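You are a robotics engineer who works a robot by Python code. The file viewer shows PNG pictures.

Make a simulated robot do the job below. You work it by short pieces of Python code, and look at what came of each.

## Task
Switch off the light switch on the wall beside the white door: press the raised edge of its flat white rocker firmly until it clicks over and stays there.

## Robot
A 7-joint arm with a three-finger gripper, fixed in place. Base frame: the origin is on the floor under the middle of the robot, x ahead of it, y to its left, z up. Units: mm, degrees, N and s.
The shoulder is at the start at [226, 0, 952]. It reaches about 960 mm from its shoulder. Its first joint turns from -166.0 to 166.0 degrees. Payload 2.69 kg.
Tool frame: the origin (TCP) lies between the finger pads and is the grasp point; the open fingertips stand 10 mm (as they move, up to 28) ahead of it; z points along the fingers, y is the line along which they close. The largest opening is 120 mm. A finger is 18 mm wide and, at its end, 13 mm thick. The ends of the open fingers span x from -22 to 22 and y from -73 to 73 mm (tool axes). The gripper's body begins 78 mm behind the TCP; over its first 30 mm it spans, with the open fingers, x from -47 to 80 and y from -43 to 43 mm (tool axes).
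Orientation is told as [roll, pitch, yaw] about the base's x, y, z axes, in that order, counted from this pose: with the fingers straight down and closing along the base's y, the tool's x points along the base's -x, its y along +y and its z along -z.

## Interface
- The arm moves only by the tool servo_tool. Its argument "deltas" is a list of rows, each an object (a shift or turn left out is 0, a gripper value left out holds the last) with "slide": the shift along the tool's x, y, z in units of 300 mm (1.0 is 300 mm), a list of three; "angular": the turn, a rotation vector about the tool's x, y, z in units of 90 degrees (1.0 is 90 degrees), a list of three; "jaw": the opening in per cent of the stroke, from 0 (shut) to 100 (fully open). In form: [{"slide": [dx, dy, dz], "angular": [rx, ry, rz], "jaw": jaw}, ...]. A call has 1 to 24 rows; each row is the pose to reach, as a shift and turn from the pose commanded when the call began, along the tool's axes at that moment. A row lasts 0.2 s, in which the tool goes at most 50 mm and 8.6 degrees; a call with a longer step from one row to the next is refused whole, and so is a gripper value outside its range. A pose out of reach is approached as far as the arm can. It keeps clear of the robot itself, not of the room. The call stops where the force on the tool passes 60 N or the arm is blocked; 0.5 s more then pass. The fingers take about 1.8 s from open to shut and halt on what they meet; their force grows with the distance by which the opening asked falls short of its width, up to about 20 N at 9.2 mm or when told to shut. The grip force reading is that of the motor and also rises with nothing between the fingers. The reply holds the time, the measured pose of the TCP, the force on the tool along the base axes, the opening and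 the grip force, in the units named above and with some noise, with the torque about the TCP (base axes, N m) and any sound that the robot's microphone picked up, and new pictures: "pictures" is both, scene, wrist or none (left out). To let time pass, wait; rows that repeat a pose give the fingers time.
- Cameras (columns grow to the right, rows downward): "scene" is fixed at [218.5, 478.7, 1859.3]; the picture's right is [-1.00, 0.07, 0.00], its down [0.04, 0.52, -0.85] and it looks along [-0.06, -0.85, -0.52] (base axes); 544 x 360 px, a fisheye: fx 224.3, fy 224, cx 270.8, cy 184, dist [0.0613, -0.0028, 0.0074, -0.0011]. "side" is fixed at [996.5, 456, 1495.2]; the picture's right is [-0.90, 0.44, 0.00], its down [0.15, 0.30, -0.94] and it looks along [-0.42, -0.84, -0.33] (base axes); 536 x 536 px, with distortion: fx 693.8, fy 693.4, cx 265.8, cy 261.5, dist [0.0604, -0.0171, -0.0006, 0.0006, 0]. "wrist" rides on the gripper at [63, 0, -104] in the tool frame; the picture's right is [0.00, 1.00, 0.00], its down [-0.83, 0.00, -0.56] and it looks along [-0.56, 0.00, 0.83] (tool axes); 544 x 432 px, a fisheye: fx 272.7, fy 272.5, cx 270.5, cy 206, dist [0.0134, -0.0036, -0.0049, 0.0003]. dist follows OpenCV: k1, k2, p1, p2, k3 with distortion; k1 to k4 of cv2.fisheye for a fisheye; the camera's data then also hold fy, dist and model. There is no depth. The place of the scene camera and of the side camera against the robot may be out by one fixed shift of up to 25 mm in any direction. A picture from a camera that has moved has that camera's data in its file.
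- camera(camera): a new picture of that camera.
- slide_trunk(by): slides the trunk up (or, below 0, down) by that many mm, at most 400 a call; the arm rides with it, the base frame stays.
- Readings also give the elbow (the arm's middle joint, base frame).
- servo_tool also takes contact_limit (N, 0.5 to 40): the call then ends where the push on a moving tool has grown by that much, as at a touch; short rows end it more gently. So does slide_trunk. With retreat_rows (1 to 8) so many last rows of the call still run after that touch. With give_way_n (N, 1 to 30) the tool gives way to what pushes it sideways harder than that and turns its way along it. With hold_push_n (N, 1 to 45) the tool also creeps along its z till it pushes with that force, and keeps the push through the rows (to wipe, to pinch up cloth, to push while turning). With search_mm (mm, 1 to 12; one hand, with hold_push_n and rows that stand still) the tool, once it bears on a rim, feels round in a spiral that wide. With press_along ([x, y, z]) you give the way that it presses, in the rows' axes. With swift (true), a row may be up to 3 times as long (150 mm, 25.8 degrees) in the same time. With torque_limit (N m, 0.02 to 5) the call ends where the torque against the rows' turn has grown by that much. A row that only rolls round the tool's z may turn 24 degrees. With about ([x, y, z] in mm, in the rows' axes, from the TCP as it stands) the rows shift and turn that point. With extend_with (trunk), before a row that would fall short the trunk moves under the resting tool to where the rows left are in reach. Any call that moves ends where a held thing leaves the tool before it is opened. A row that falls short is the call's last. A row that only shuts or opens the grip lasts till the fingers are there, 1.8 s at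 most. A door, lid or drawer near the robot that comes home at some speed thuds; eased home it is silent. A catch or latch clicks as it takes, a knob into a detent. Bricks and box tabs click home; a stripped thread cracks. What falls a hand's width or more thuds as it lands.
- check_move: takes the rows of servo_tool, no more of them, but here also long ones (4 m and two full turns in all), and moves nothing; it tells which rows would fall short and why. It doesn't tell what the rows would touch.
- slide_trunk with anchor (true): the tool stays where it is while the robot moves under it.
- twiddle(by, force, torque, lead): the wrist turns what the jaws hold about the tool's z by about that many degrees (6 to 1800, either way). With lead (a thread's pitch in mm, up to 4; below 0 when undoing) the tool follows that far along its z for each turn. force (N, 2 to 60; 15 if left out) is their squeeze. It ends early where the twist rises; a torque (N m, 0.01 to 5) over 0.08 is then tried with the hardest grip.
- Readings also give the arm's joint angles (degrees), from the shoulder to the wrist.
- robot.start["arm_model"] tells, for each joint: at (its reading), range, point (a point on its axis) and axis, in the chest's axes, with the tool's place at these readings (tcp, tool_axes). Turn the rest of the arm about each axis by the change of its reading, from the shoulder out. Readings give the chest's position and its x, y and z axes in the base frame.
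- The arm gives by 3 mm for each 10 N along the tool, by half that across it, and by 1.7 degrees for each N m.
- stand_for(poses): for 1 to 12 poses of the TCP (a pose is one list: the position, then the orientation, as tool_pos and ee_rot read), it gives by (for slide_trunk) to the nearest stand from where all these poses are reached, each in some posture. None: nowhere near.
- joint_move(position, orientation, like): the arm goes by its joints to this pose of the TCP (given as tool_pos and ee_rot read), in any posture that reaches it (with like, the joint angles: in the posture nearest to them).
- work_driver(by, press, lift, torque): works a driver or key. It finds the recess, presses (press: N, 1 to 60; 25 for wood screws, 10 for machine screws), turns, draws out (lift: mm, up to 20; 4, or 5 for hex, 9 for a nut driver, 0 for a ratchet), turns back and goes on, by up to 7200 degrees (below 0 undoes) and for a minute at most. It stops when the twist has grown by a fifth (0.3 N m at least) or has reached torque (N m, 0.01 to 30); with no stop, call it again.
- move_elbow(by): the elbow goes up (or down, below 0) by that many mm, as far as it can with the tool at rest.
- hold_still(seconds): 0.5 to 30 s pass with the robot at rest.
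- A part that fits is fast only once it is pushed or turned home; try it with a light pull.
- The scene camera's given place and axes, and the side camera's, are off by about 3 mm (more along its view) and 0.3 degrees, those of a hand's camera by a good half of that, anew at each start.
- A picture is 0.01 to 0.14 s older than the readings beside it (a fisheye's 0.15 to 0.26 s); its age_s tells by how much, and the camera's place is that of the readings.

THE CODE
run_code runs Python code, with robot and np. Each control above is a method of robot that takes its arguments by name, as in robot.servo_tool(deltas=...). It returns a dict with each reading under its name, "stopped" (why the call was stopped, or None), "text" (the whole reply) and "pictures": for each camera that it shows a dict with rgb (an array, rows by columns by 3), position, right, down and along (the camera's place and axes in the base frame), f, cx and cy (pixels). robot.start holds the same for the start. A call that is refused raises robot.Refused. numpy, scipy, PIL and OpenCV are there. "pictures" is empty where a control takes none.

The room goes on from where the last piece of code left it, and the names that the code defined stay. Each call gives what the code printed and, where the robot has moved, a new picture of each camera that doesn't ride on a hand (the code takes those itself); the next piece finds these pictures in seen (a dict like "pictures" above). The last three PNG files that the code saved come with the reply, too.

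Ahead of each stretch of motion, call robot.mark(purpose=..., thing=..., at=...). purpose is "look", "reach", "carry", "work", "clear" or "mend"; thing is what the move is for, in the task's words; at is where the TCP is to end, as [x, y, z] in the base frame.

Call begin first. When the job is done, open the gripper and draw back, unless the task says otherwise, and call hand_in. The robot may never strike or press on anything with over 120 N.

Request:
begin()

```text
The code runs in /workdir/runs/start0.
time: 0.0
tool_pos: [622.7, 60.5, 1103.5]
ee_rot: [0.0, 0.0, 0.0]
ft_force: [0.0, -0.5, 0.2]
ft_torque: [0.0, 0.03, 0.0]
opening: 120.1
grip_force: 0.0
joint angles: [48.9, 123.3, -58.9, 90.6, -52.3, 115.2, -120.1]
elbow: [439.3, -200.5, 1165.6]
trunk travel left (down, up): [-529.0, 84.0]
chest position: [126.9, -0.2, 953.1]
chest axes: [[1.0, 0.0, 0.0], [0.0, 1.0, 0.0], [0.0, 0.0, 1.0]]
at 0 s; pictures: scene, side
```

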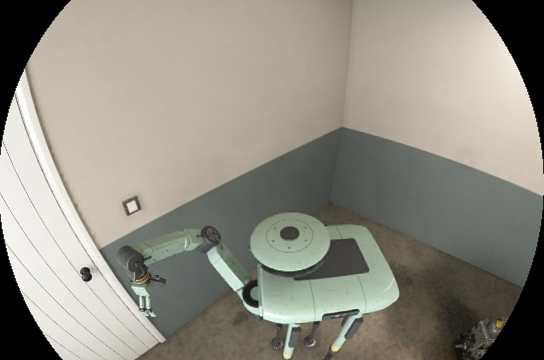

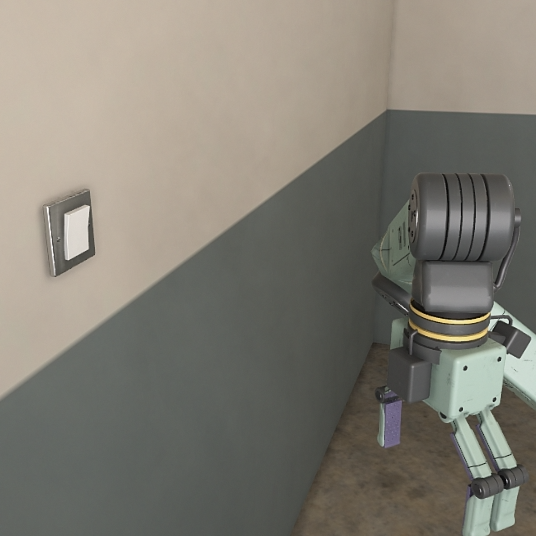

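```python
import cv2, pickle
from PIL import Image
print(robot.start.keys())
print(robot.start['arm_model'])
P = robot.start['pictures']
for k,v in P.items():
    print(k, {a:(b if a!='rgb' else b.shape) for a,b in v.items()})
def crop(p, x0,y0,x1,y1, s, name):
    im = Image.fromarray(p['rgb'] if isinstance(p,dict) else p).crop((x0,y0,x1,y1)).resize(((x1-x0)*s,(y1-y0)*s), Image.BICUBIC)
    im.save(name)
crop(P['side'],20,170,120,290,8,'a.png')
crop(P['scene'],110,185,155,225,20,'b.png')
w = robot.camera(camera='wrist')
print(w['text'])
Image.fromarray(w['pictures']['wrist']['rgb']).save('c.png')
```

```text
dict_keys(['stopped', 'text', 'time', 'tool_pos', 'ee_rot', 'ft_force', 'ft_torque', 'opening', 'grip_force', 'joint angles', 'elbow', 'trunk travel left (down, up)', 'chest position', 'chest axes', 'pictures', 'arm_model'])
{'at': [48.87, 123.27, -58.93, 90.58, -52.34, 115.16, -120.09], 'range': [[-164.0, 164.0], [-66.0, 124.0], [-147.0, 147.0], [2.0, 147.0], [-164.0, 164.0], [-115.0, 115.0], [-172.0, 172.0]], 'point': [[100.0, 0.0, 100.0], [100.0, 0.0, 0.0], [159.4, -68.0, 59.2], [314.2, -199.3, 212.7], [386.0, -131.1, 281.3], [496.9, 60.6, 385.6], [497.0, 60.7, 315.6]], 'axis': [[0.0, 0.0, -1.0], [-0.7532, -0.6578, 0.0], [0.55, -0.6298, 0.5486], [-0.6978, 0.0144, 0.7161], [0.4533, 0.783, 0.426], [-0.8654, 0.5011, -0.0002], [0.0006, 0.0006, -1.0]], 'slides': [False, False, False, False, False, False, False], 'tcp': [497.1, 60.8, 150.2], 'tool_axes': [[-1.0, -0.0003, -0.0006], [-0.0003, 1.0, 0.0006], [0.0006, 0.0006, -1.0]]}
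scene {'position': array([ 218.5,  478.7, 1859.3]), 'right': array([-0.9976,  0.0695,  0.    ]), 'down': array([ 0.0362,  0.5194, -0.8538]), 'along': array([-0.0593, -0.8517, -0.5207]), 'f': 224.3, 'cx': 270.8, 'cy': 184.0, 'fy': 224.0, 'dist': array([ 0.0613, -0.0028,  0.0074, -0.0011]), 'model': 'fisheye', 'age_s': 0.212, 'rgb': (360, 544, 3)}
wrist {'position': array([ 560.,   60., 1207.]), 'right': array([-4.5e-03,  1.0e+00,  4.0e-04]), 'down': array([0.8311, 0.0035, 0.5561]), 'along': array([ 0.5561,  0.0029, -0.8311]), 'f': 272.7, 'cx': 270.5, 'cy': 206.0, 'fy': 272.5, 'dist': array([ 0.0134, -0.0036, -0.0049,  0.0003]), 'model': 'fisheye', 'age_s': 0.194, 'rgb': (432, 544, 3)}
side {'position': array([ 996.5,  456. , 1495.2]), 'right': array([-0.8967,  0.4426,  0.    ]), 'down': array([ 0.1482,  0.3001, -0.9423]), 'along': array([-0.4171, -0.845 , -0.3347]), 'f': 693.8, 'cx': 265.8, 'cy': 261.5, 'fy': 693.4, 'dist': array([ 0.0604, -0.0171, -0.0006,  0.0006,  0.    ]), 'model': 'radial', 'age_s': 0.103, 'rgb': (536, 536, 3)}
taken
at 0 s; pictures: a.png, b.png, c.png
```

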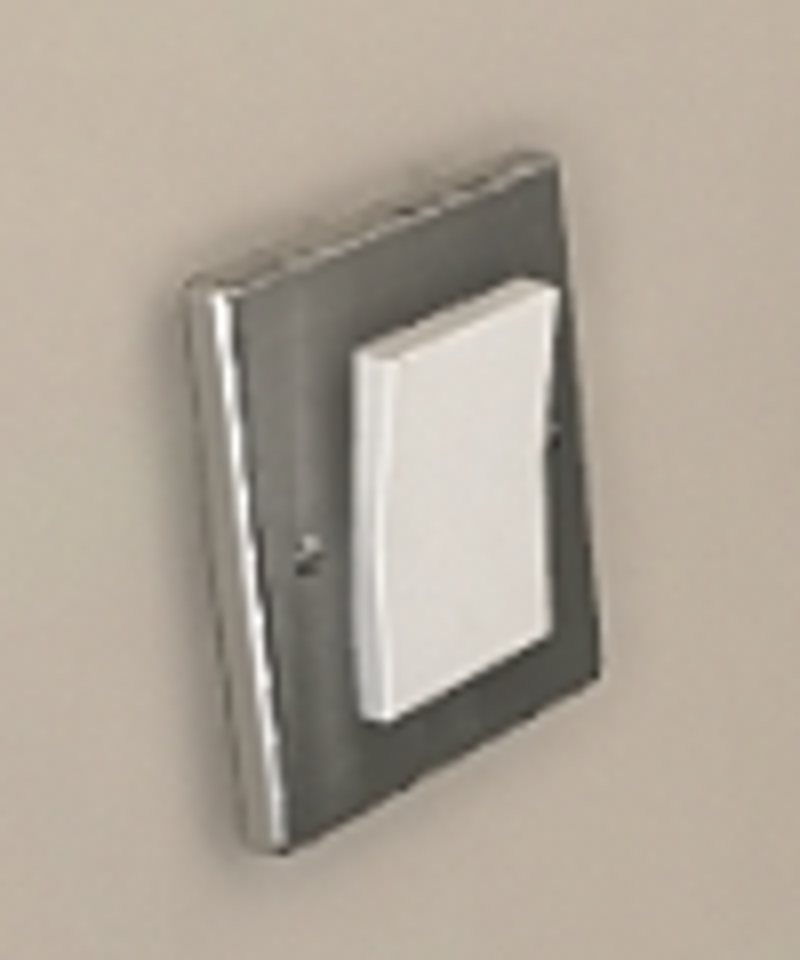

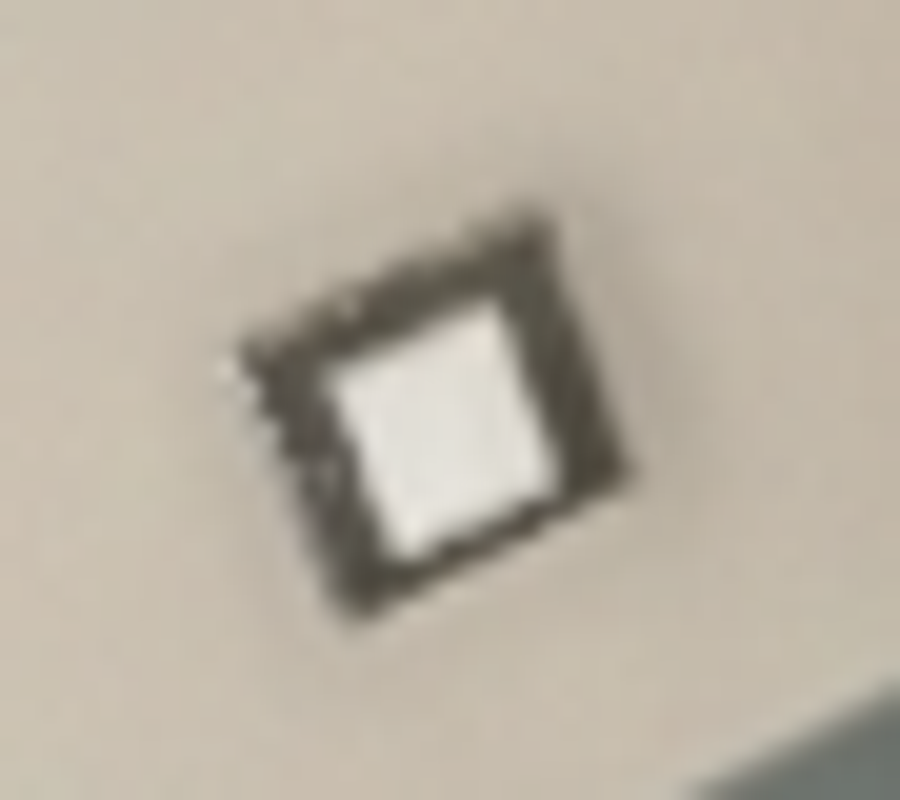

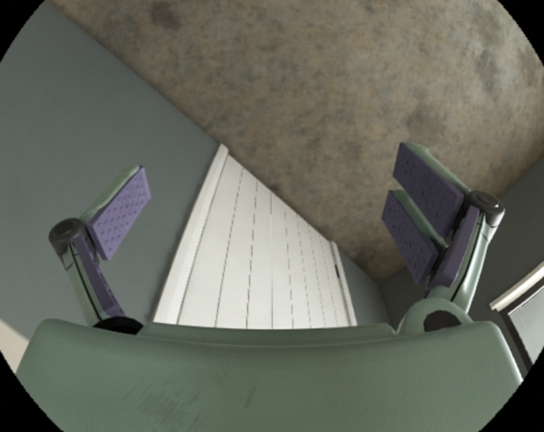

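```python
def ray(p, uv):
    K=np.array([[p['f'],0,p['cx']],[0,p['fy'],p['cy']],[0,0,1.]])
    pts=np.array(uv,float).reshape(-1,1,2)
    if p['model']=='fisheye':
        n=cv2.fisheye.undistortPoints(pts,K,np.array(p['dist'],float)).reshape(-1,2)
    else:
        n=cv2.undistortPoints(pts,K,np.array(p['dist'],float)).reshape(-1,2)
    d=n[:,:1]*p['right']+n[:,1:]*p['down']+p['along']
    return d/np.linalg.norm(d,axis=1,keepdims=True)
def proj(p,X):
    X=np.array(X,float).reshape(-1,3)-p['position']
    c=np.stack([X@p['right'],X@p['down'],X@p['along']],1)
    K=np.array([[p['f'],0,p['cx']],[0,p['fy'],p['cy']],[0,0,1.]])
    if p['model']=='fisheye':
        return cv2.fisheye.projectPoints(c.reshape(-1,1,3),np.zeros(3),np.zeros(3),K,np.array(p['dist'],float))[0].reshape(-1,2)
    return cv2.projectPoints(c,np.zeros(3),np.zeros(3),K,np.array(p['dist'],float))[0].reshape(-1,2)
def tri(obs):
    A=np.zeros((3,3));b=np.zeros(3);L=[]
    for p,uv in obs:
        d=ray(p,uv)[0];M=np.eye(3)-np.outer(d,d);A+=M;b+=M@p['position'];L.append((M,p['position']))
    X=np.linalg.solve(A,b)
    return X,[float(np.linalg.norm(M@(X-o))) for M,o in L]
s=lambda x,y:(20+x/8-.5,170+y/8-.5)
c=lambda x,y:(110+x/20-.5,185+y/20-.5)
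prs={'pTL':(s(232,297),c(240,360)),'pTR':(s(555,165),c(540,220)),'pBR':(s(603,680),c(632,485)),'pBL':(s(283,855),c(352,628)),
'rTL':(s(398,360),c(330,378)),'rTR':(s(560,289),c(492,305)),'rBR':(s(552,632),c(560,487)),'rBL':(s(388,722),c(400,565))}
X={}
for k,(a,b) in prs.items():
    X[k],e=tri([(P['side'],a),(P['scene'],b)]);print(k,X[k].round(1),np.round(e,1))
# wall direction from the paint line (level)
g=P['side']['rgb'].astype(float).mean(2)
pts=[]
for u in range(5,380,10):
    v0=int(398-(398-109)*u/388)
    col=g[v0-12:v0+13,u]; d=-np.diff(col); i=np.argmax(d); ww=d[i-2:i+3].clip(0)
    pts.append((u,v0-12+ (np.arange(i-2,i+3)*ww).sum()/ww.sum()+.5))
R=ray(P['side'],pts);n1=np.linalg.svd(R)[2][-1];d=np.cross(n1,[0,0,1]);d/=np.linalg.norm(d);print(d,np.degrees(np.arctan2(d[1],d[0])),np.abs(R@n1).max())
g=P['scene']['rgb'].astype(float).mean(2)
pts=[]
for u in range(108,335,6):
    v0=int(np.interp(u,[104,200,340],[247,194,128]))
    col=g[v0-9:v0+10,u]; d=-np.diff(col); i=np.argmax(d); ww=d[i-2:i+3].clip(0)
    if len(ww)==5: pts.append((u,v0-9+ (np.arange(i-2,i+3)*ww).sum()/ww.sum()+.5))
R=ray(P['scene'],pts);n2=np.linalg.svd(R)[2][-1];d=np.cross(n2,[0,0,1]);d/=np.linalg.norm(d);print(d,np.degrees(np.arctan2(d[1],d[0])),np.abs(R@n2).max())
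Q=np.linalg.solve(np.array([n1,n2,d]),[n1@P['side']['position'],n2@P['scene']['position'],d@X['pTL']]);print(Q)
crop(P['side'],350,300,536,536,4,'a.png')
print(proj(P['side'],[[622.7,60.5,1103.5],[622.7,0.5,1093.5]]))
```

```text
pTL [ 880.3 -327.4 1292.6] [0.2 0.2]
pTR [ 822.2 -386.1 1292.2] [0. 0.]
pBR [ 822.6 -384.6 1210.3] [0.9 0.9]
pBL [ 881.5 -328.7 1209.1] [0.2 0.2]
rTL [ 859.  -331.4 1281.8] [2.3 2.3]
rTR [ 828.6 -363.6 1280.5] [1.9 1.9]
rBR [ 832.6 -368.1 1223.6] [0.3 0.3]
rBL [ 863.9 -334.7 1224.6] [0. 0.]
[-0.7037346  -0.71046296  0.        ] -134.7274047564656 0.0030064214438240413
[-0.70766081 -0.70655232  0.        ] -135.04490962397117 0.0004394662620571096
[ 866.07201036 -313.22790113 1129.42699287]
[[446.40608943 481.15848256]
 [404.01031742 454.16214318]]
at 0 s; pictures: a.png
```

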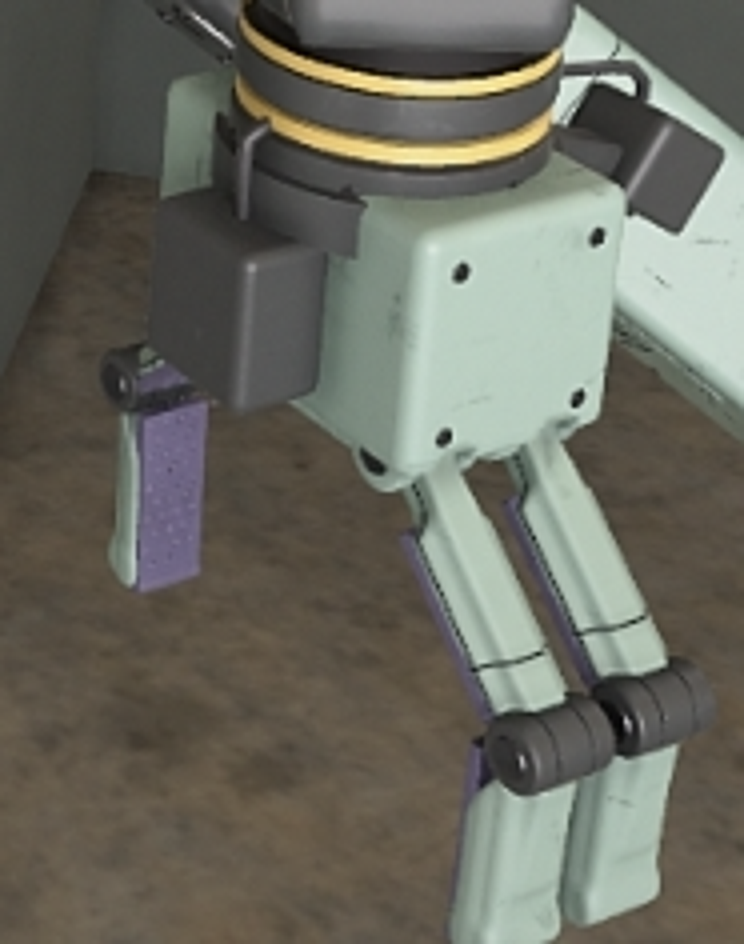

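```python
from scipy.spatial.transform import Rotation as Rot
R0=np.diag([-1.,1,-1])
def Rof(e): return Rot.from_euler('xyz',e,degrees=True).as_matrix()@R0
def eof(R): return Rot.from_matrix(R@R0.T).as_euler('xyz',degrees=True)
n=np.array([1,-1,0])/2**.5; t=np.array([1,1,0])/2**.5; up=np.array([0,0,1.])
a=np.radians(20)
zt=n*np.cos(a)-up*np.sin(a); xt=-t; yt=np.cross(zt,xt)
Rp=np.stack([xt,yt,zt],1); print(Rp.round(3),eof(Rp))
shift=12*P['side']['right']+9*P['side']['down']
top=(X['rTL']+X['rTR'])/2+shift
aim=top-8*up+1.5*n
tip=np.array([0,-10,28.])
pc=aim-Rp@tip
ppre=pc-90*n
print(aim,pc,ppre)
def rows(p0,Ra,p1,Rb,N,jaw=None,ease=True):
    rv=Rot.from_matrix(Ra.T@Rb).as_rotvec(degrees=True); d=Ra.T@(np.array(p1)-p0); out=[]
    for i in range(1,N+1):
        u=i/N
        if ease: u=u*u*(3-2*u)
        r={'slide':(d*u/300).tolist(),'angular':(rv*u/90).tolist()}
        if jaw is not None: r['jaw']=jaw
        out.append(r)
    return out
p0=np.array(robot.start['tool_pos']);Ra=Rof(robot.start['ee_rot'])
rw=rows(p0,Ra,ppre,Rp,16,jaw=0)
print(np.linalg.norm(ppre-p0),np.linalg.norm(rw[-1]['angular'])*90)
print(robot.check_move(deltas=rw+rows(p0,Ra,pc+25*n,Rp,1))['text'])
print(robot.stand_for(poses=[list(ppre)+list(eof(Rp)),list(pc+25*n)+list(eof(Rp))])['text'])
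```

```text
[[-0.707 -0.242  0.664]
 [-0.707  0.242 -0.664]
 [-0.    -0.94  -0.342]] [-70.   0.  45.]
[ 835.43290501 -340.54831014 1264.64993363] [ 814.4094927  -319.52489783 1264.82957144] [ 750.76988239 -255.88528752 1264.82957144]
377.5298339970657 81.63458567991717
would fall short: row 2, 3, 4, 5, 6, 7, 8, 9, 10, 11, 12, 13, 14, 15, 16, 17 (row 2: joint 2, 6 at its end (1 is at the shoulder); short by 12.0 mm and 3.0 degrees; another posture of the arm reaches the last pose; with extend_with the robot looks for a place from which the rows are in reach)
by: 0.0
at 0 s; pictures: scene, side
```

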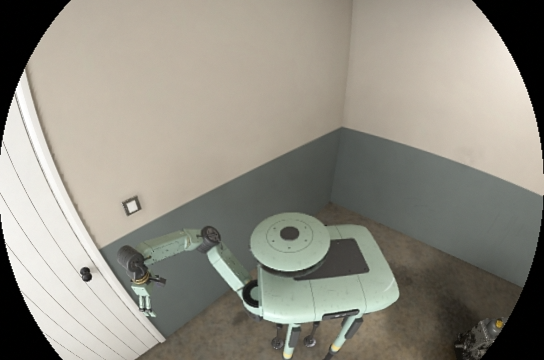

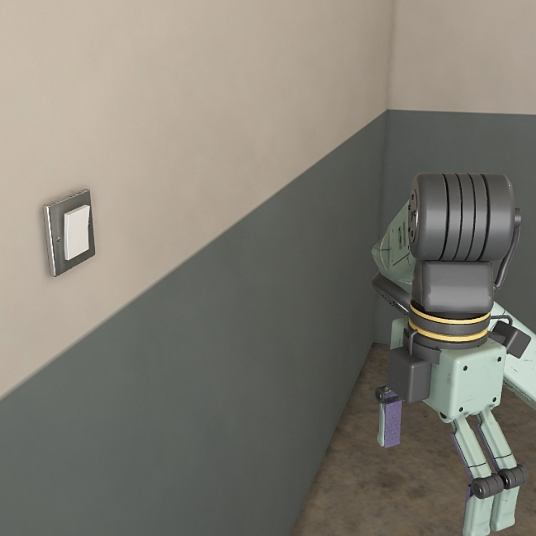

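```python
from scipy.optimize import least_squares
M=robot.start['arm_model']; q0=np.array(M['at']); rng=np.array(M['range']); chest=np.array(robot.start['chest position'])
def fk(q,chest=chest):
    Rr=np.eye(3);T=np.zeros(3);pts=[]
    for i in range(7):
        ax=np.array(M['axis'][i]);ax/=np.linalg.norm(ax);pt=np.array(M['point'][i])
        pts.append(Rr@pt+T+chest)
        Ri=Rot.from_rotvec(ax*np.radians(q[i]-q0[i])).as_matrix()
        T=T+Rr@(pt-Ri@pt);Rr=Rr@Ri
    return Rr@np.array(M['tcp'])+T+chest,Rr@np.array(M['tool_axes']).T,np.array(pts)
def ik(p,R,qi,qr,w=0.02):
    def f(q):
        a,b,_=fk(q);return np.r_[a-p,5*Rot.from_matrix(b@R.T).as_rotvec(degrees=True),w*(q-qr)]
    r=least_squares(f,np.clip(qi,rng[:,0]+1.01,rng[:,1]-1.01),bounds=(rng[:,0]+1,rng[:,1]-1))
    return r.x,np.linalg.norm(r.fun[:6])
rs=np.random.default_rng(0);sol=[]
for k in range(25):
    q,e=ik(ppre,Rp,q0 if k==0 else rs.uniform(rng[:,0],rng[:,1]),q0)
    if e<1 and not any(np.abs(q-s_).max()<8 for s_ in sol): sol.append(q);print(q.round(0),round(e,2),np.linalg.norm(q-q0).round(),fk(q)[2][3].round())
q1=min(sol,key=lambda q:np.linalg.norm(q-q0))
for u in np.linspace(0,1,11):
    a_,b_,pp=fk(q0+(q1-q0)*u);print(round(u,1),a_.round(),eof(b_).round(),'n',(a_@n).round(),pp[3].round(),pp[5].round())
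```

```text
[ -41.  119.   53.   93.  -95.  -57. -118.] 0.02 228.0 [ 475.  178. 1147.]
[-30. 108.  43.  93.  99.  72.  62.] 0.02 273.0 [ 530.  146. 1087.]
[  52.  101.  -35.   93. -155.  114.  130.] 0.03 273.0 [ 459. -260. 1051.]
[  52.  101.  -35.   93.   25. -114.  -50.] 0.03 254.0 [ 459. -260. 1051.]
0.0 [ 624.   61. 1103.] [ 0. -0.  0.] n 398.0 [ 441. -200. 1166.] [ 624.   60. 1339.]
0.1 [ 610.  198. 1178.] [ 20. -19.  11.] n 291.0 [ 466. -166. 1168.] [ 555.  107. 1388.]
0.2 [ 538.  303. 1291.] [ 43. -36.  15.] n 166.0 [ 485. -130. 1170.] [ 483.  121. 1430.]
0.3 [ 424.  338. 1422.] [ 75. -49.  10.] n 61.0 [ 500.  -94. 1171.] [ 419.  106. 1461.]
0.4 [ 304.  282. 1548.] [118. -53.  -5.] n 16.0 [ 510.  -56. 1171.] [ 373.   66. 1482.]
0.5 [ 225.  143. 1640.] [158. -47. -17.] n 58.0 [ 516.  -18. 1170.] [ 352.   12. 1490.]
0.6 [ 223.  -41. 1678.] [-171.  -34.  -16.] n 187.0 [ 518.   20. 1167.] [ 359.  -45. 1486.]
0.7 [ 307. -215. 1650.] [-146.  -21.   -7.] n 369.0 [ 515.   60. 1164.] [ 394.  -93. 1468.]
0.8 [ 455. -325. 1560.] [-122.  -10.    7.] n 551.0 [ 507.   99. 1159.] [ 451. -123. 1438.]
0.9 [ 621. -339. 1423.] [-96.  -3.  25.] n 678.0 [ 494.  139. 1153.] [ 522. -127. 1397.]
1.0 [ 751. -256. 1265.] [-70.   0.  45.] n 712.0 [ 475.  178. 1147.] [ 594. -100. 1345.]
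at 0 s; pictures: none, as the robot has not moved
```

```python
def Rtool(tilt,yaw,roll):
    a=np.radians(tilt);z=n*np.cos(a)-up*np.sin(a);x=-t;y=np.cross(z,x)
    return Rot.from_euler('z',yaw,degrees=True).as_matrix()@np.stack([x,y,z],1)@Rot.from_euler('z',roll,degrees=True).as_matrix()
for tilt in (5,0,-10):
  for yaw in (0,):
    for roll in (90,180,270):
        R=Rtool(tilt,yaw,roll);pc_=aim-R@np.array([0,0,20.]);pp_=pc_-90*n
        q,e=ik(pp_,R,np.array([52,101,-35,93,-140,100,-100.]),q0); q2,e2=ik(pc_+15*n,R,q,q)
        rw=rows(p0,Ra,pp_,R,23,jaw=0)
        print(tilt,yaw,roll,R[:,0].round(2),q.round(),round(e,1),q2.round(),round(e2,1),round(np.linalg.norm(rw[-1]['angular'])*90))
        print('   ',robot.check_move(deltas=rw+rows(p0,Ra,pc_+15*n,R,1))['text'][:260])
```

```text
5 0 90 [-0.06  0.06 -1.  ] [  80.  123.  -61.  103. -133.   84. -107.] 0.0 [  72.  120.  -69.   85. -137.   73. -113.] 0.0 94
    every row is in reach
5 0 180 [ 0.71  0.71 -0.  ] [  69.  108.  -51.  103. -147.   96.  -30.] 0.0 [  65.  107.  -56.   85. -151.   81.  -35.] 0.0 147
    every row is in reach
5 0 270 [ 0.06 -0.06  1.  ] [  57.   96.  -40.  103. -163.  103.   44.] 0.0 [  57.   97.  -44.   85. -163.   86.   43.] 0.0 147
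    would fall short: row 2, 3, 4, 5, 6, 7, 8, 9, 10, 11, 12, 13, 14, 15, 16, 17, 18, 19, 20, 21, 22, 23, 24 (row 2: joint 2, 6 at its end (1 is at the shoulder); short by 6.0 mm and 2.0 degrees; another posture of the arm reaches the last pose; with extend_with t
0 0 90 [-0. -0. -1.] [  82.  123.  -62.  106. -138.   83. -103.] 0.0 [  74.  120.  -71.   89. -143.   71. -108.] 0.0 98
    every row is in reach
0 0 180 [ 0.71  0.71 -0.  ] [  69.  105.  -51.  106. -154.   95.  -31.] 0.0 [  65.  104.  -56.   89. -157.   80.  -34.] 0.0 149
    every row is in reach
0 0 270 [0. 0. 1.] [  62.   97.  -45.  106. -163.   99.   50.] 0.0 [  61.   99.  -50.   89. -163.   82.   50.] 0.0 149
    would fall short: row 2, 3, 4, 5, 6, 7, 8, 9, 10, 11, 12, 13, 14, 15, 16, 17, 18, 19, 20, 21, 22, 23, 24 (row 2: joint 2, 6 at its end (1 is at the shoulder); short by 7.0 mm and 2.0 degrees; another posture of the arm reaches the last pose; with extend_with t
-10 0 90 [ 0.12 -0.12 -0.98] [  83.  121.  -66.  111. -151.   82.  -96.] 0.0 [  75.  118.  -75.   94. -157.   69.  -99.] 0.0 107
    every row is in reach
-10 0 180 [ 0.71  0.71 -0.  ] [  73.  104.  -57.  111. -163.   89.  -24.] 0.0 [  72.  108.  -67.   94. -163.   72.  -19.] 0.0 152
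    every row is in reach
-10 0 270 [-0.12  0.12  0.98] [  73.  104.  -57.  111. -163.   89.   66.] 0.0 [  72.  108.  -67.   94. -163.   72.   71.] 0.0 152
    would fall short: row 2, 3, 4, 5, 6, 7, 8, 9, 10, 11, 12, 13, 14, 15, 16, 17, 18, 19, 20, 21, 22, 23, 24 (row 2: joint 2, 6 at its end (1 is at the shoulder); short by 7.0 mm and 3.0 degrees; another posture of the arm reaches the last pose; with extend_with t
at 0 s; pictures: scene, side
```

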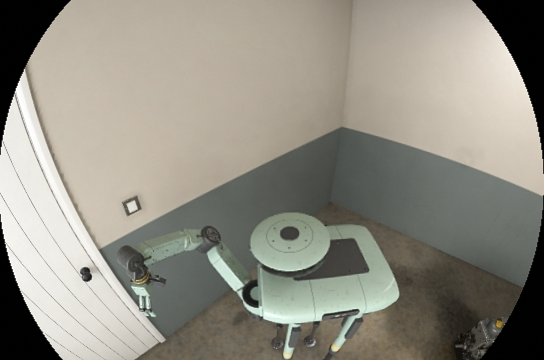

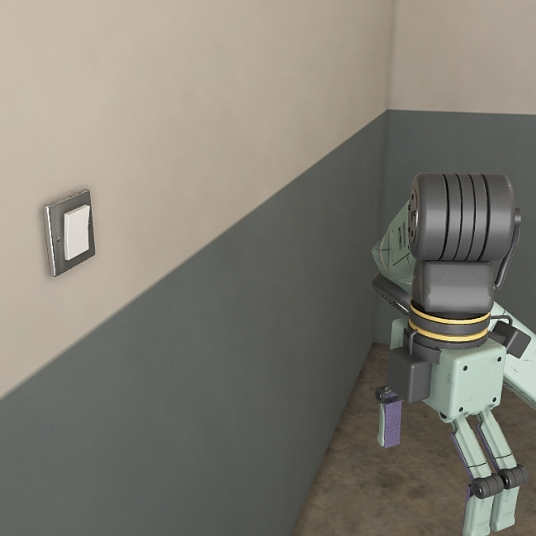

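```python
Rp=Rtool(-6,0,90)
tip=np.array([19,6.5,25.])
pc=aim-Rp@tip; ppre=pc-70*n
rw=rows(p0,Ra,ppre,Rp,19,jaw=0)
ck=robot.check_move(deltas=rw+rows(p0,Ra,pc+25*n,Rp,1))['text'];print(ck,ppre,eof(Rp))
if 'every row' in ck:
    robot.mark(purpose='reach',thing="raised edge of the light switch's white rocker",at=ppre.round(1).tolist())
    r=robot.servo_tool(deltas=rw);print(r['text'])
    W1=robot.camera(camera='wrist')['pictures']['wrist']
    crop(W1,0,0,544,432,2,'a.png')
    print({a:b for a,b in W1.items() if a!='rgb'})
```

```text
every row is in reach [ 762.35406392 -276.66185721 1280.93263806] [-180.  -84.  135.]
time: 4.2
tool_pos: [762.0, -276.4, 1279.4]
ee_rot: [179.9, -84.1, 135.1]
ft_force: [-0.1, -1.0, 0.7]
ft_torque: [0.0, 0.01, 0.0]
opening: 0.0
grip_force: 16.0
joint angles: [76.1, 112.6, -58.5, 105.5, -152.2, 85.1, -110.8]
elbow: [334.7, -307.6, 1108.1]
joints allow a turn about the tool's z of: [290.0, -10.0]
trunk travel left (down, up): [-529.0, 84.0]
chest position: [127.0, -0.2, 952.6]
chest axes: [[1.0, 0.0, -0.0001], [0.0, 1.0, 0.0], [0.0001, 0.0, 1.0]]
{'position': array([ 694.2, -206.4, 1205.8]), 'right': array([ 0.7077,  0.7065, -0.0039]), 'down': array([-0.4489,  0.454 ,  0.7696]), 'along': array([ 0.5455, -0.5429,  0.6384]), 'f': 272.7, 'cx': 270.5, 'cy': 206.0, 'fy': 272.5, 'dist': array([ 0.0134, -0.0036, -0.0049,  0.0003]), 'model': 'fisheye', 'age_s': 0.168}
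at 4 s; pictures: scene, side, a.png
```

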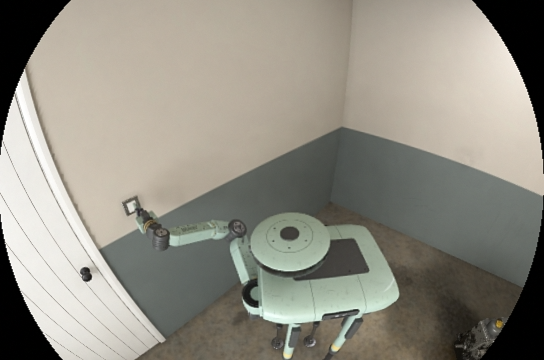

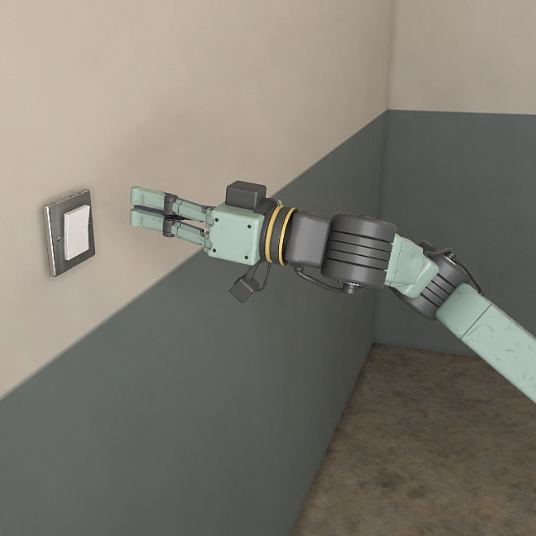

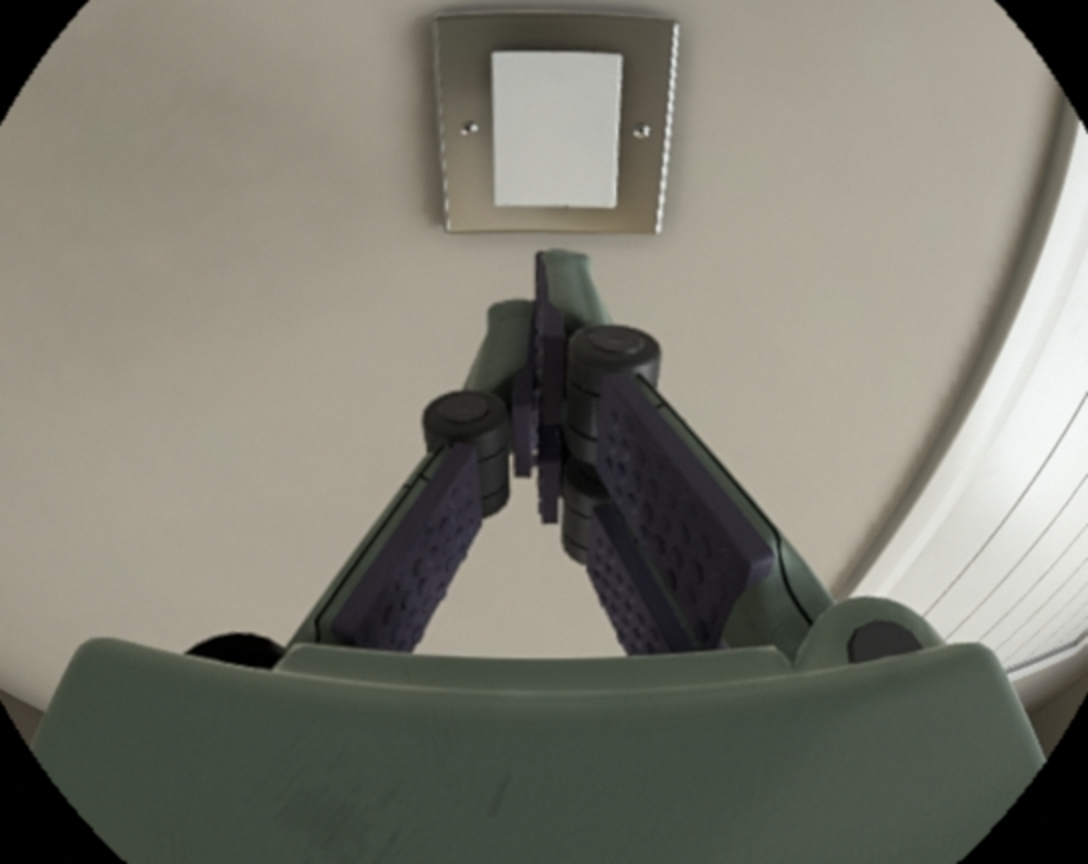

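```python
S1=seen['side']
wv=lambda x,y:(x/2-.5,y/2-.5)
# picture is upside down: its right is +t (the side camera's left)
ob={'pTL':wv(659,233),'pTR':wv(447,232),'pBR':wv(436,17),'pBL':wv(677,21),'rTL':wv(616,208),'rTR':wv(495,206),'rBR':wv(492,53),'rBL':wv(622,55)}
ks=list(ob)
res=least_squares(lambda d:(proj(W1,[X[k]+d for k in ks])-np.array([ob[k] for k in ks])).ravel(),np.zeros(3))
print(res.x,shift,res.fun.round(1))
for k in ks: Y=X[k]+res.x;print(k,round(Y@t,1),round(Y@n,1),round(Y[2],1))
p1=np.array(r['tool_pos']);R1=Rof(r['ee_rot'])
d=R1.T@ray(W1,wv(562,251))[0];o=R1.T@(W1['position']-p1);print('lower finger end',o+d*(22-o[0])/d[0])
d=R1.T@ray(W1,wv(510,301))[0];print('thumb end',o+d*(9-o[0])/d[0])
print('aim',aim@t,aim@n,aim[2])
crop(S1,30,170,210,290,6,'a.png');crop(W1,205,0,355,170,6,'b.png')
```

```text
[-10.51759638   9.40287812 -11.78424216] [-9.4266  8.0121 -8.4807] [-1.3 -1.  -0.2 -1.9  0.7  0.4 -2.2 -1.5  0.7  2.8  0.   1.  -0.4 -0.9
  2.6  0.7]
pTL 390.1 839.9 1280.8
pTR 307.5 840.3 1280.4
pBR 309.0 839.5 1198.5
pBL 390.1 841.7 1197.3
rTL 372.3 827.6 1270.0
rTR 328.0 828.9 1268.7
rBR 327.7 834.9 1211.9
rBL 373.4 833.5 1212.9
lower finger end [22.          6.81430577 32.3966031 ]
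thumb end [ 9.         -6.72171102 29.59092082]
aim 349.9362529380688 831.5442917806806 1264.6499336317538
at 4 s; pictures: a.png, b.png
```

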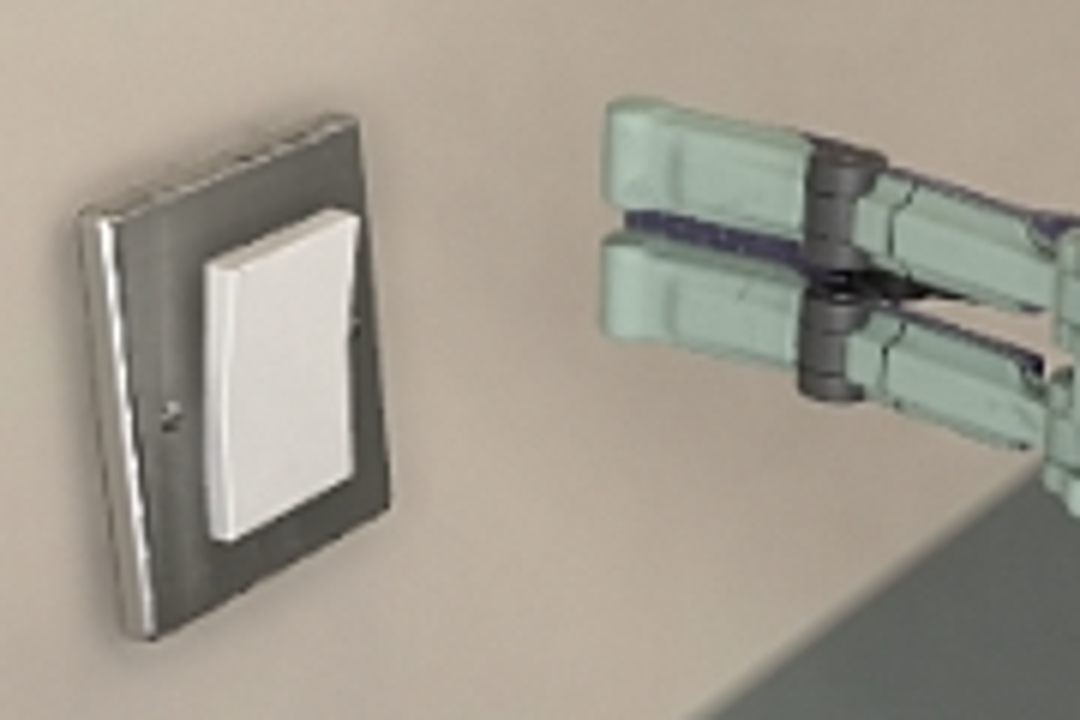

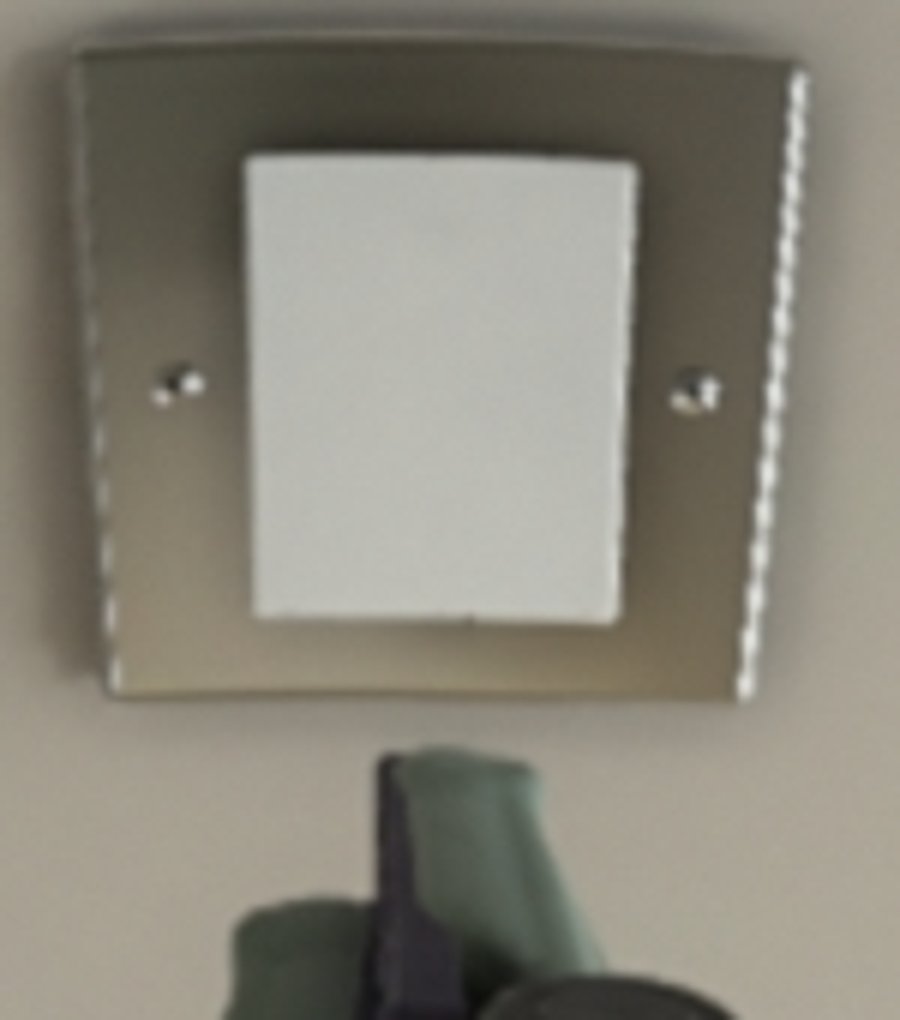

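```python
edge=np.array([22,6.5,28.])
def tcp_for(nn): return 350*t+nn*n+1258.5*up-Rp@edge
pn=tcp_for(818); pe=tcp_for(840)
robot.mark(purpose='reach',thing="raised edge of the light switch's white rocker",at=pn.round(1).tolist())
r=robot.servo_tool(deltas=rows(ppre,Rp,pn,Rp,5));print(r['text'])
if r['stopped'] is None and np.linalg.norm(r['ft_force'])<3:
    robot.mark(purpose='work',thing="raised edge of the light switch's white rocker",at=pe.round(1).tolist())
    r=robot.servo_tool(deltas=rows(pn,Rp,pe,Rp,11,ease=False),contact_limit=12,pictures='wrist');print(r['text'])
    E=np.array(r['tool_pos'])+Rof(r['ee_rot'])@edge;print(E@t,E@n,E[2])
    crop(r['pictures']['wrist'],0,0,544,432,2,'a.png')
    crop(robot.camera(camera='side')['pictures']['side'],20,170,140,290,8,'b.png')
```

```text
time: 5.5
tool_pos: [800.9, -314.4, 1275.7]
ee_rot: [-179.8, -84.0, 134.7]
ft_force: [-0.1, 0.4, -1.0]
ft_torque: [0.0, 0.02, -0.02]
opening: 0.0
grip_force: 16.0
joint angles: [73.8, 111.6, -62.4, 97.3, -154.6, 77.9, -111.6]
elbow: [347.0, -306.5, 1100.8]
joints allow a turn about the tool's z of: [290.0, -10.0]
trunk travel left (down, up): [-529.0, 84.0]
chest position: [126.9, -0.3, 952.6]
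chest axes: [[1.0, 0.0, 0.0], [0.0, 1.0, 0.0001], [0.0, -0.0001, 1.0]]
time: 8.0
tool_pos: [812.0, -325.6, 1276.9]
ee_rot: [-179.2, -84.3, 134.2]
ft_force: [-8.4, 5.7, -2.5]
ft_torque: [0.17, 0.2, -0.02]
opening: 0.0
grip_force: 16.1
joint angles: [72.8, 111.5, -63.5, 94.0, -154.6, 75.4, -112.3]
elbow: [357.7, -304.6, 1098.4]
joints allow a turn about the tool's z of: [290.0, -20.0]
trunk travel left (down, up): [-529.0, 84.0]
chest position: [126.4, 0.1, 952.6]
chest axes: [[1.0, 0.0, 0.0007], [0.0, 1.0, -0.0005], [-0.0007, 0.0005, 1.0]]
heard: click
350.408157050512 834.4515274152284 1257.7804456958554
at 8 s; pictures: scene, side, a.png, b.png
```

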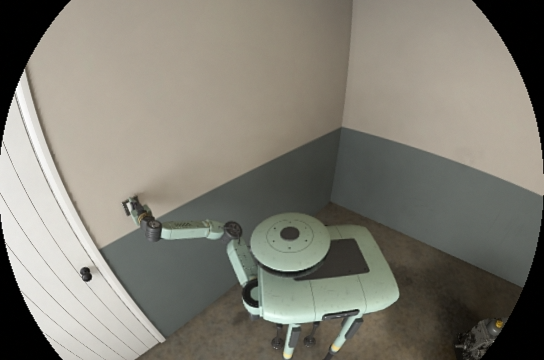

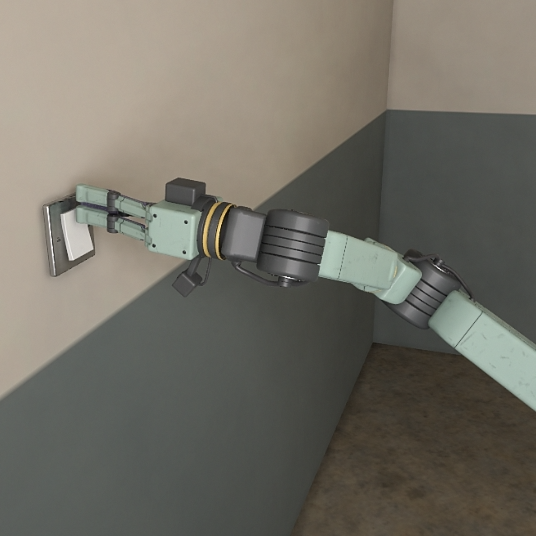

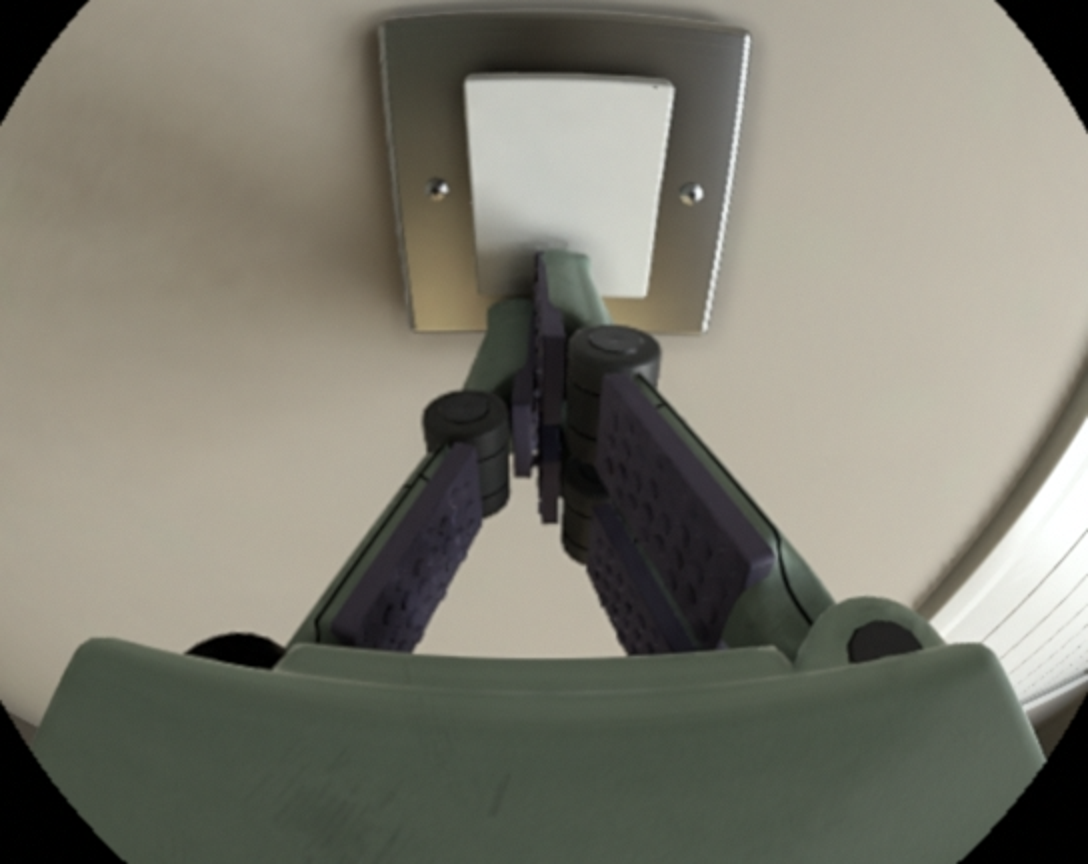

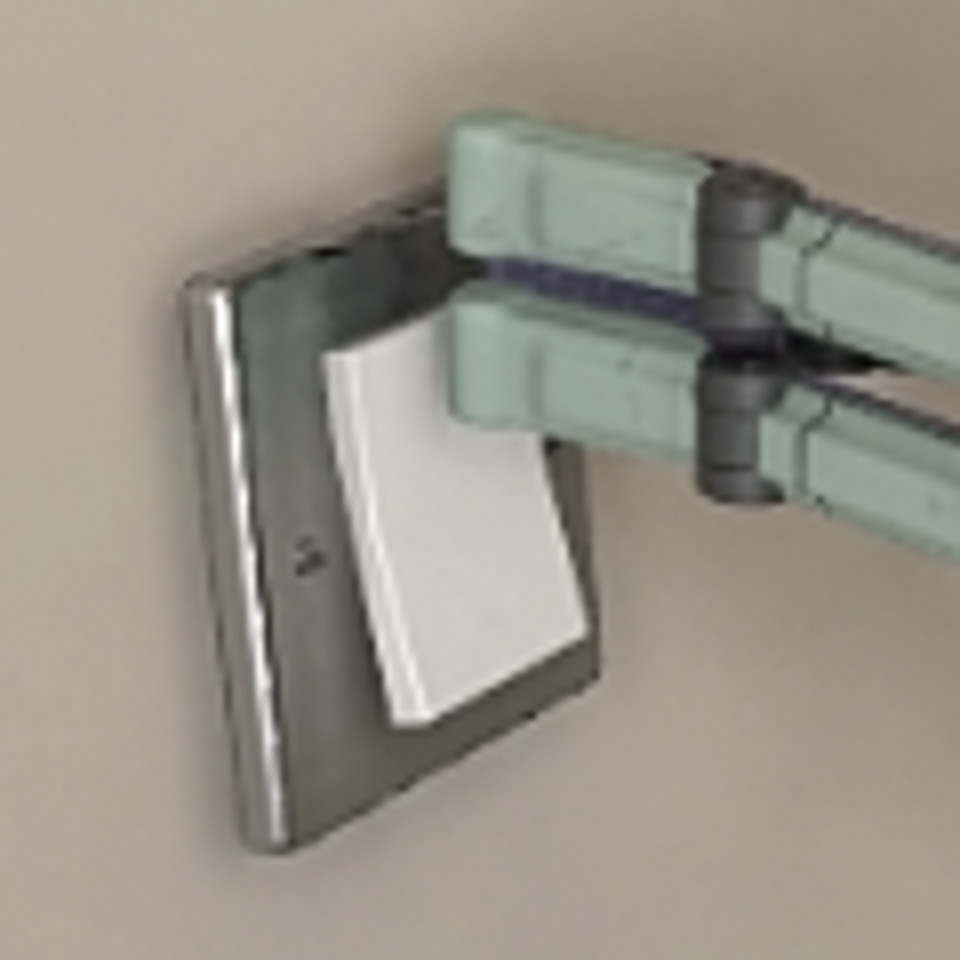

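```python
pb=pe-110*n
rw=rows(pe,Rp,pb,Rp,11)
for q_ in rw[2:]: q_['jaw']=100
ck=robot.check_move(deltas=rw)['text'];print(ck)
if 'every row' in ck:
    robot.mark(purpose='clear',thing='light switch',at=pb.round(1).tolist())
    r=robot.servo_tool(deltas=rw,pictures='wrist');print(r['text'])
    S2=robot.camera(camera='side')['pictures']['side']
    im=np.hstack([P['side']['rgb'][175:290,30:110],S2['rgb'][175:290,30:110]])
    crop(im,0,0,160,115,7,'a.png');crop(r['pictures']['wrist'],0,0,544,432,1,'b.png')
```

```text
every row is in reach
time: 10.7
tool_pos: [738.8, -251.4, 1276.9]
ee_rot: [179.6, -83.9, 135.7]
ft_force: [0.8, -0.2, 0.5]
ft_torque: [-0.01, 0.02, -0.03]
opening: 120.1
grip_force: 0.0
joint angles: [77.6, 113.1, -56.3, 111.0, -150.6, 89.4, -109.7]
elbow: [323.3, -309.5, 1111.5]
joints allow a turn about the tool's z of: [300.0, 0.0]
trunk travel left (down, up): [-529.0, 84.0]
chest position: [127.0, -0.2, 952.6]
chest axes: [[1.0, 0.0, -0.0002], [0.0, 1.0, 0.0], [0.0002, 0.0, 1.0]]
at 11 s; pictures: scene, side, a.png, b.png
```

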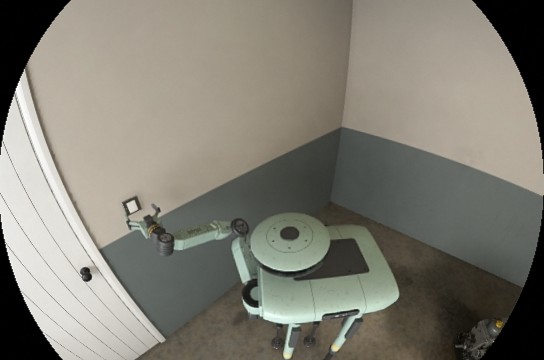

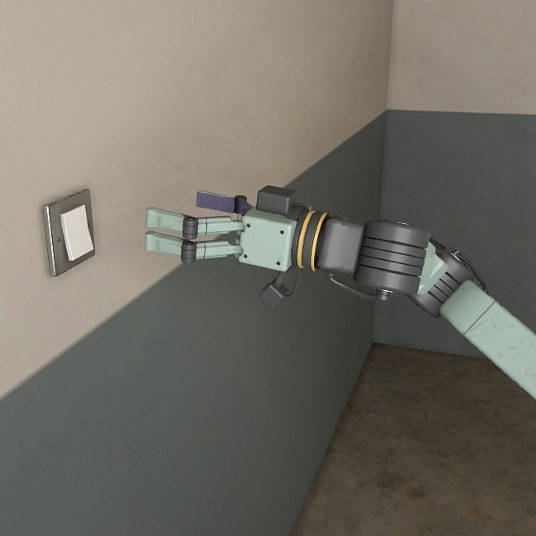

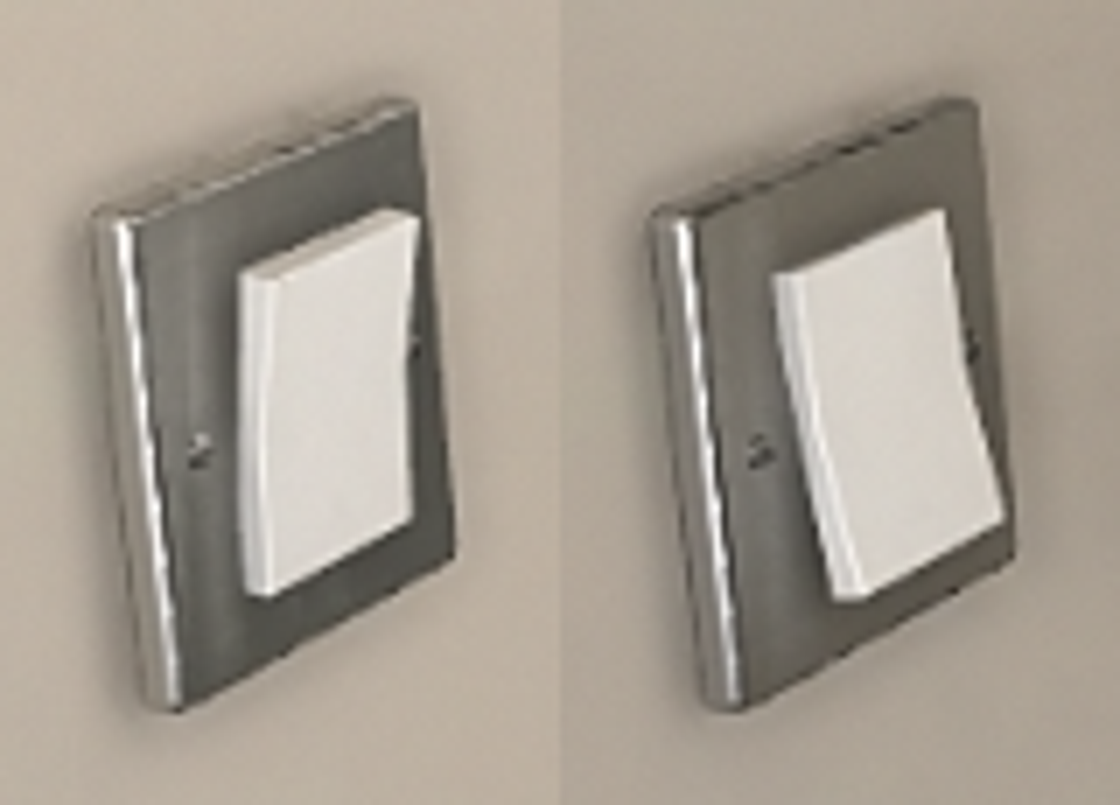

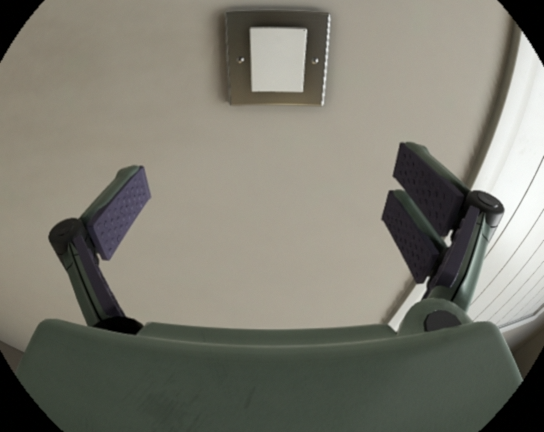

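Request:
hand_in()

```text
Handed in.
```

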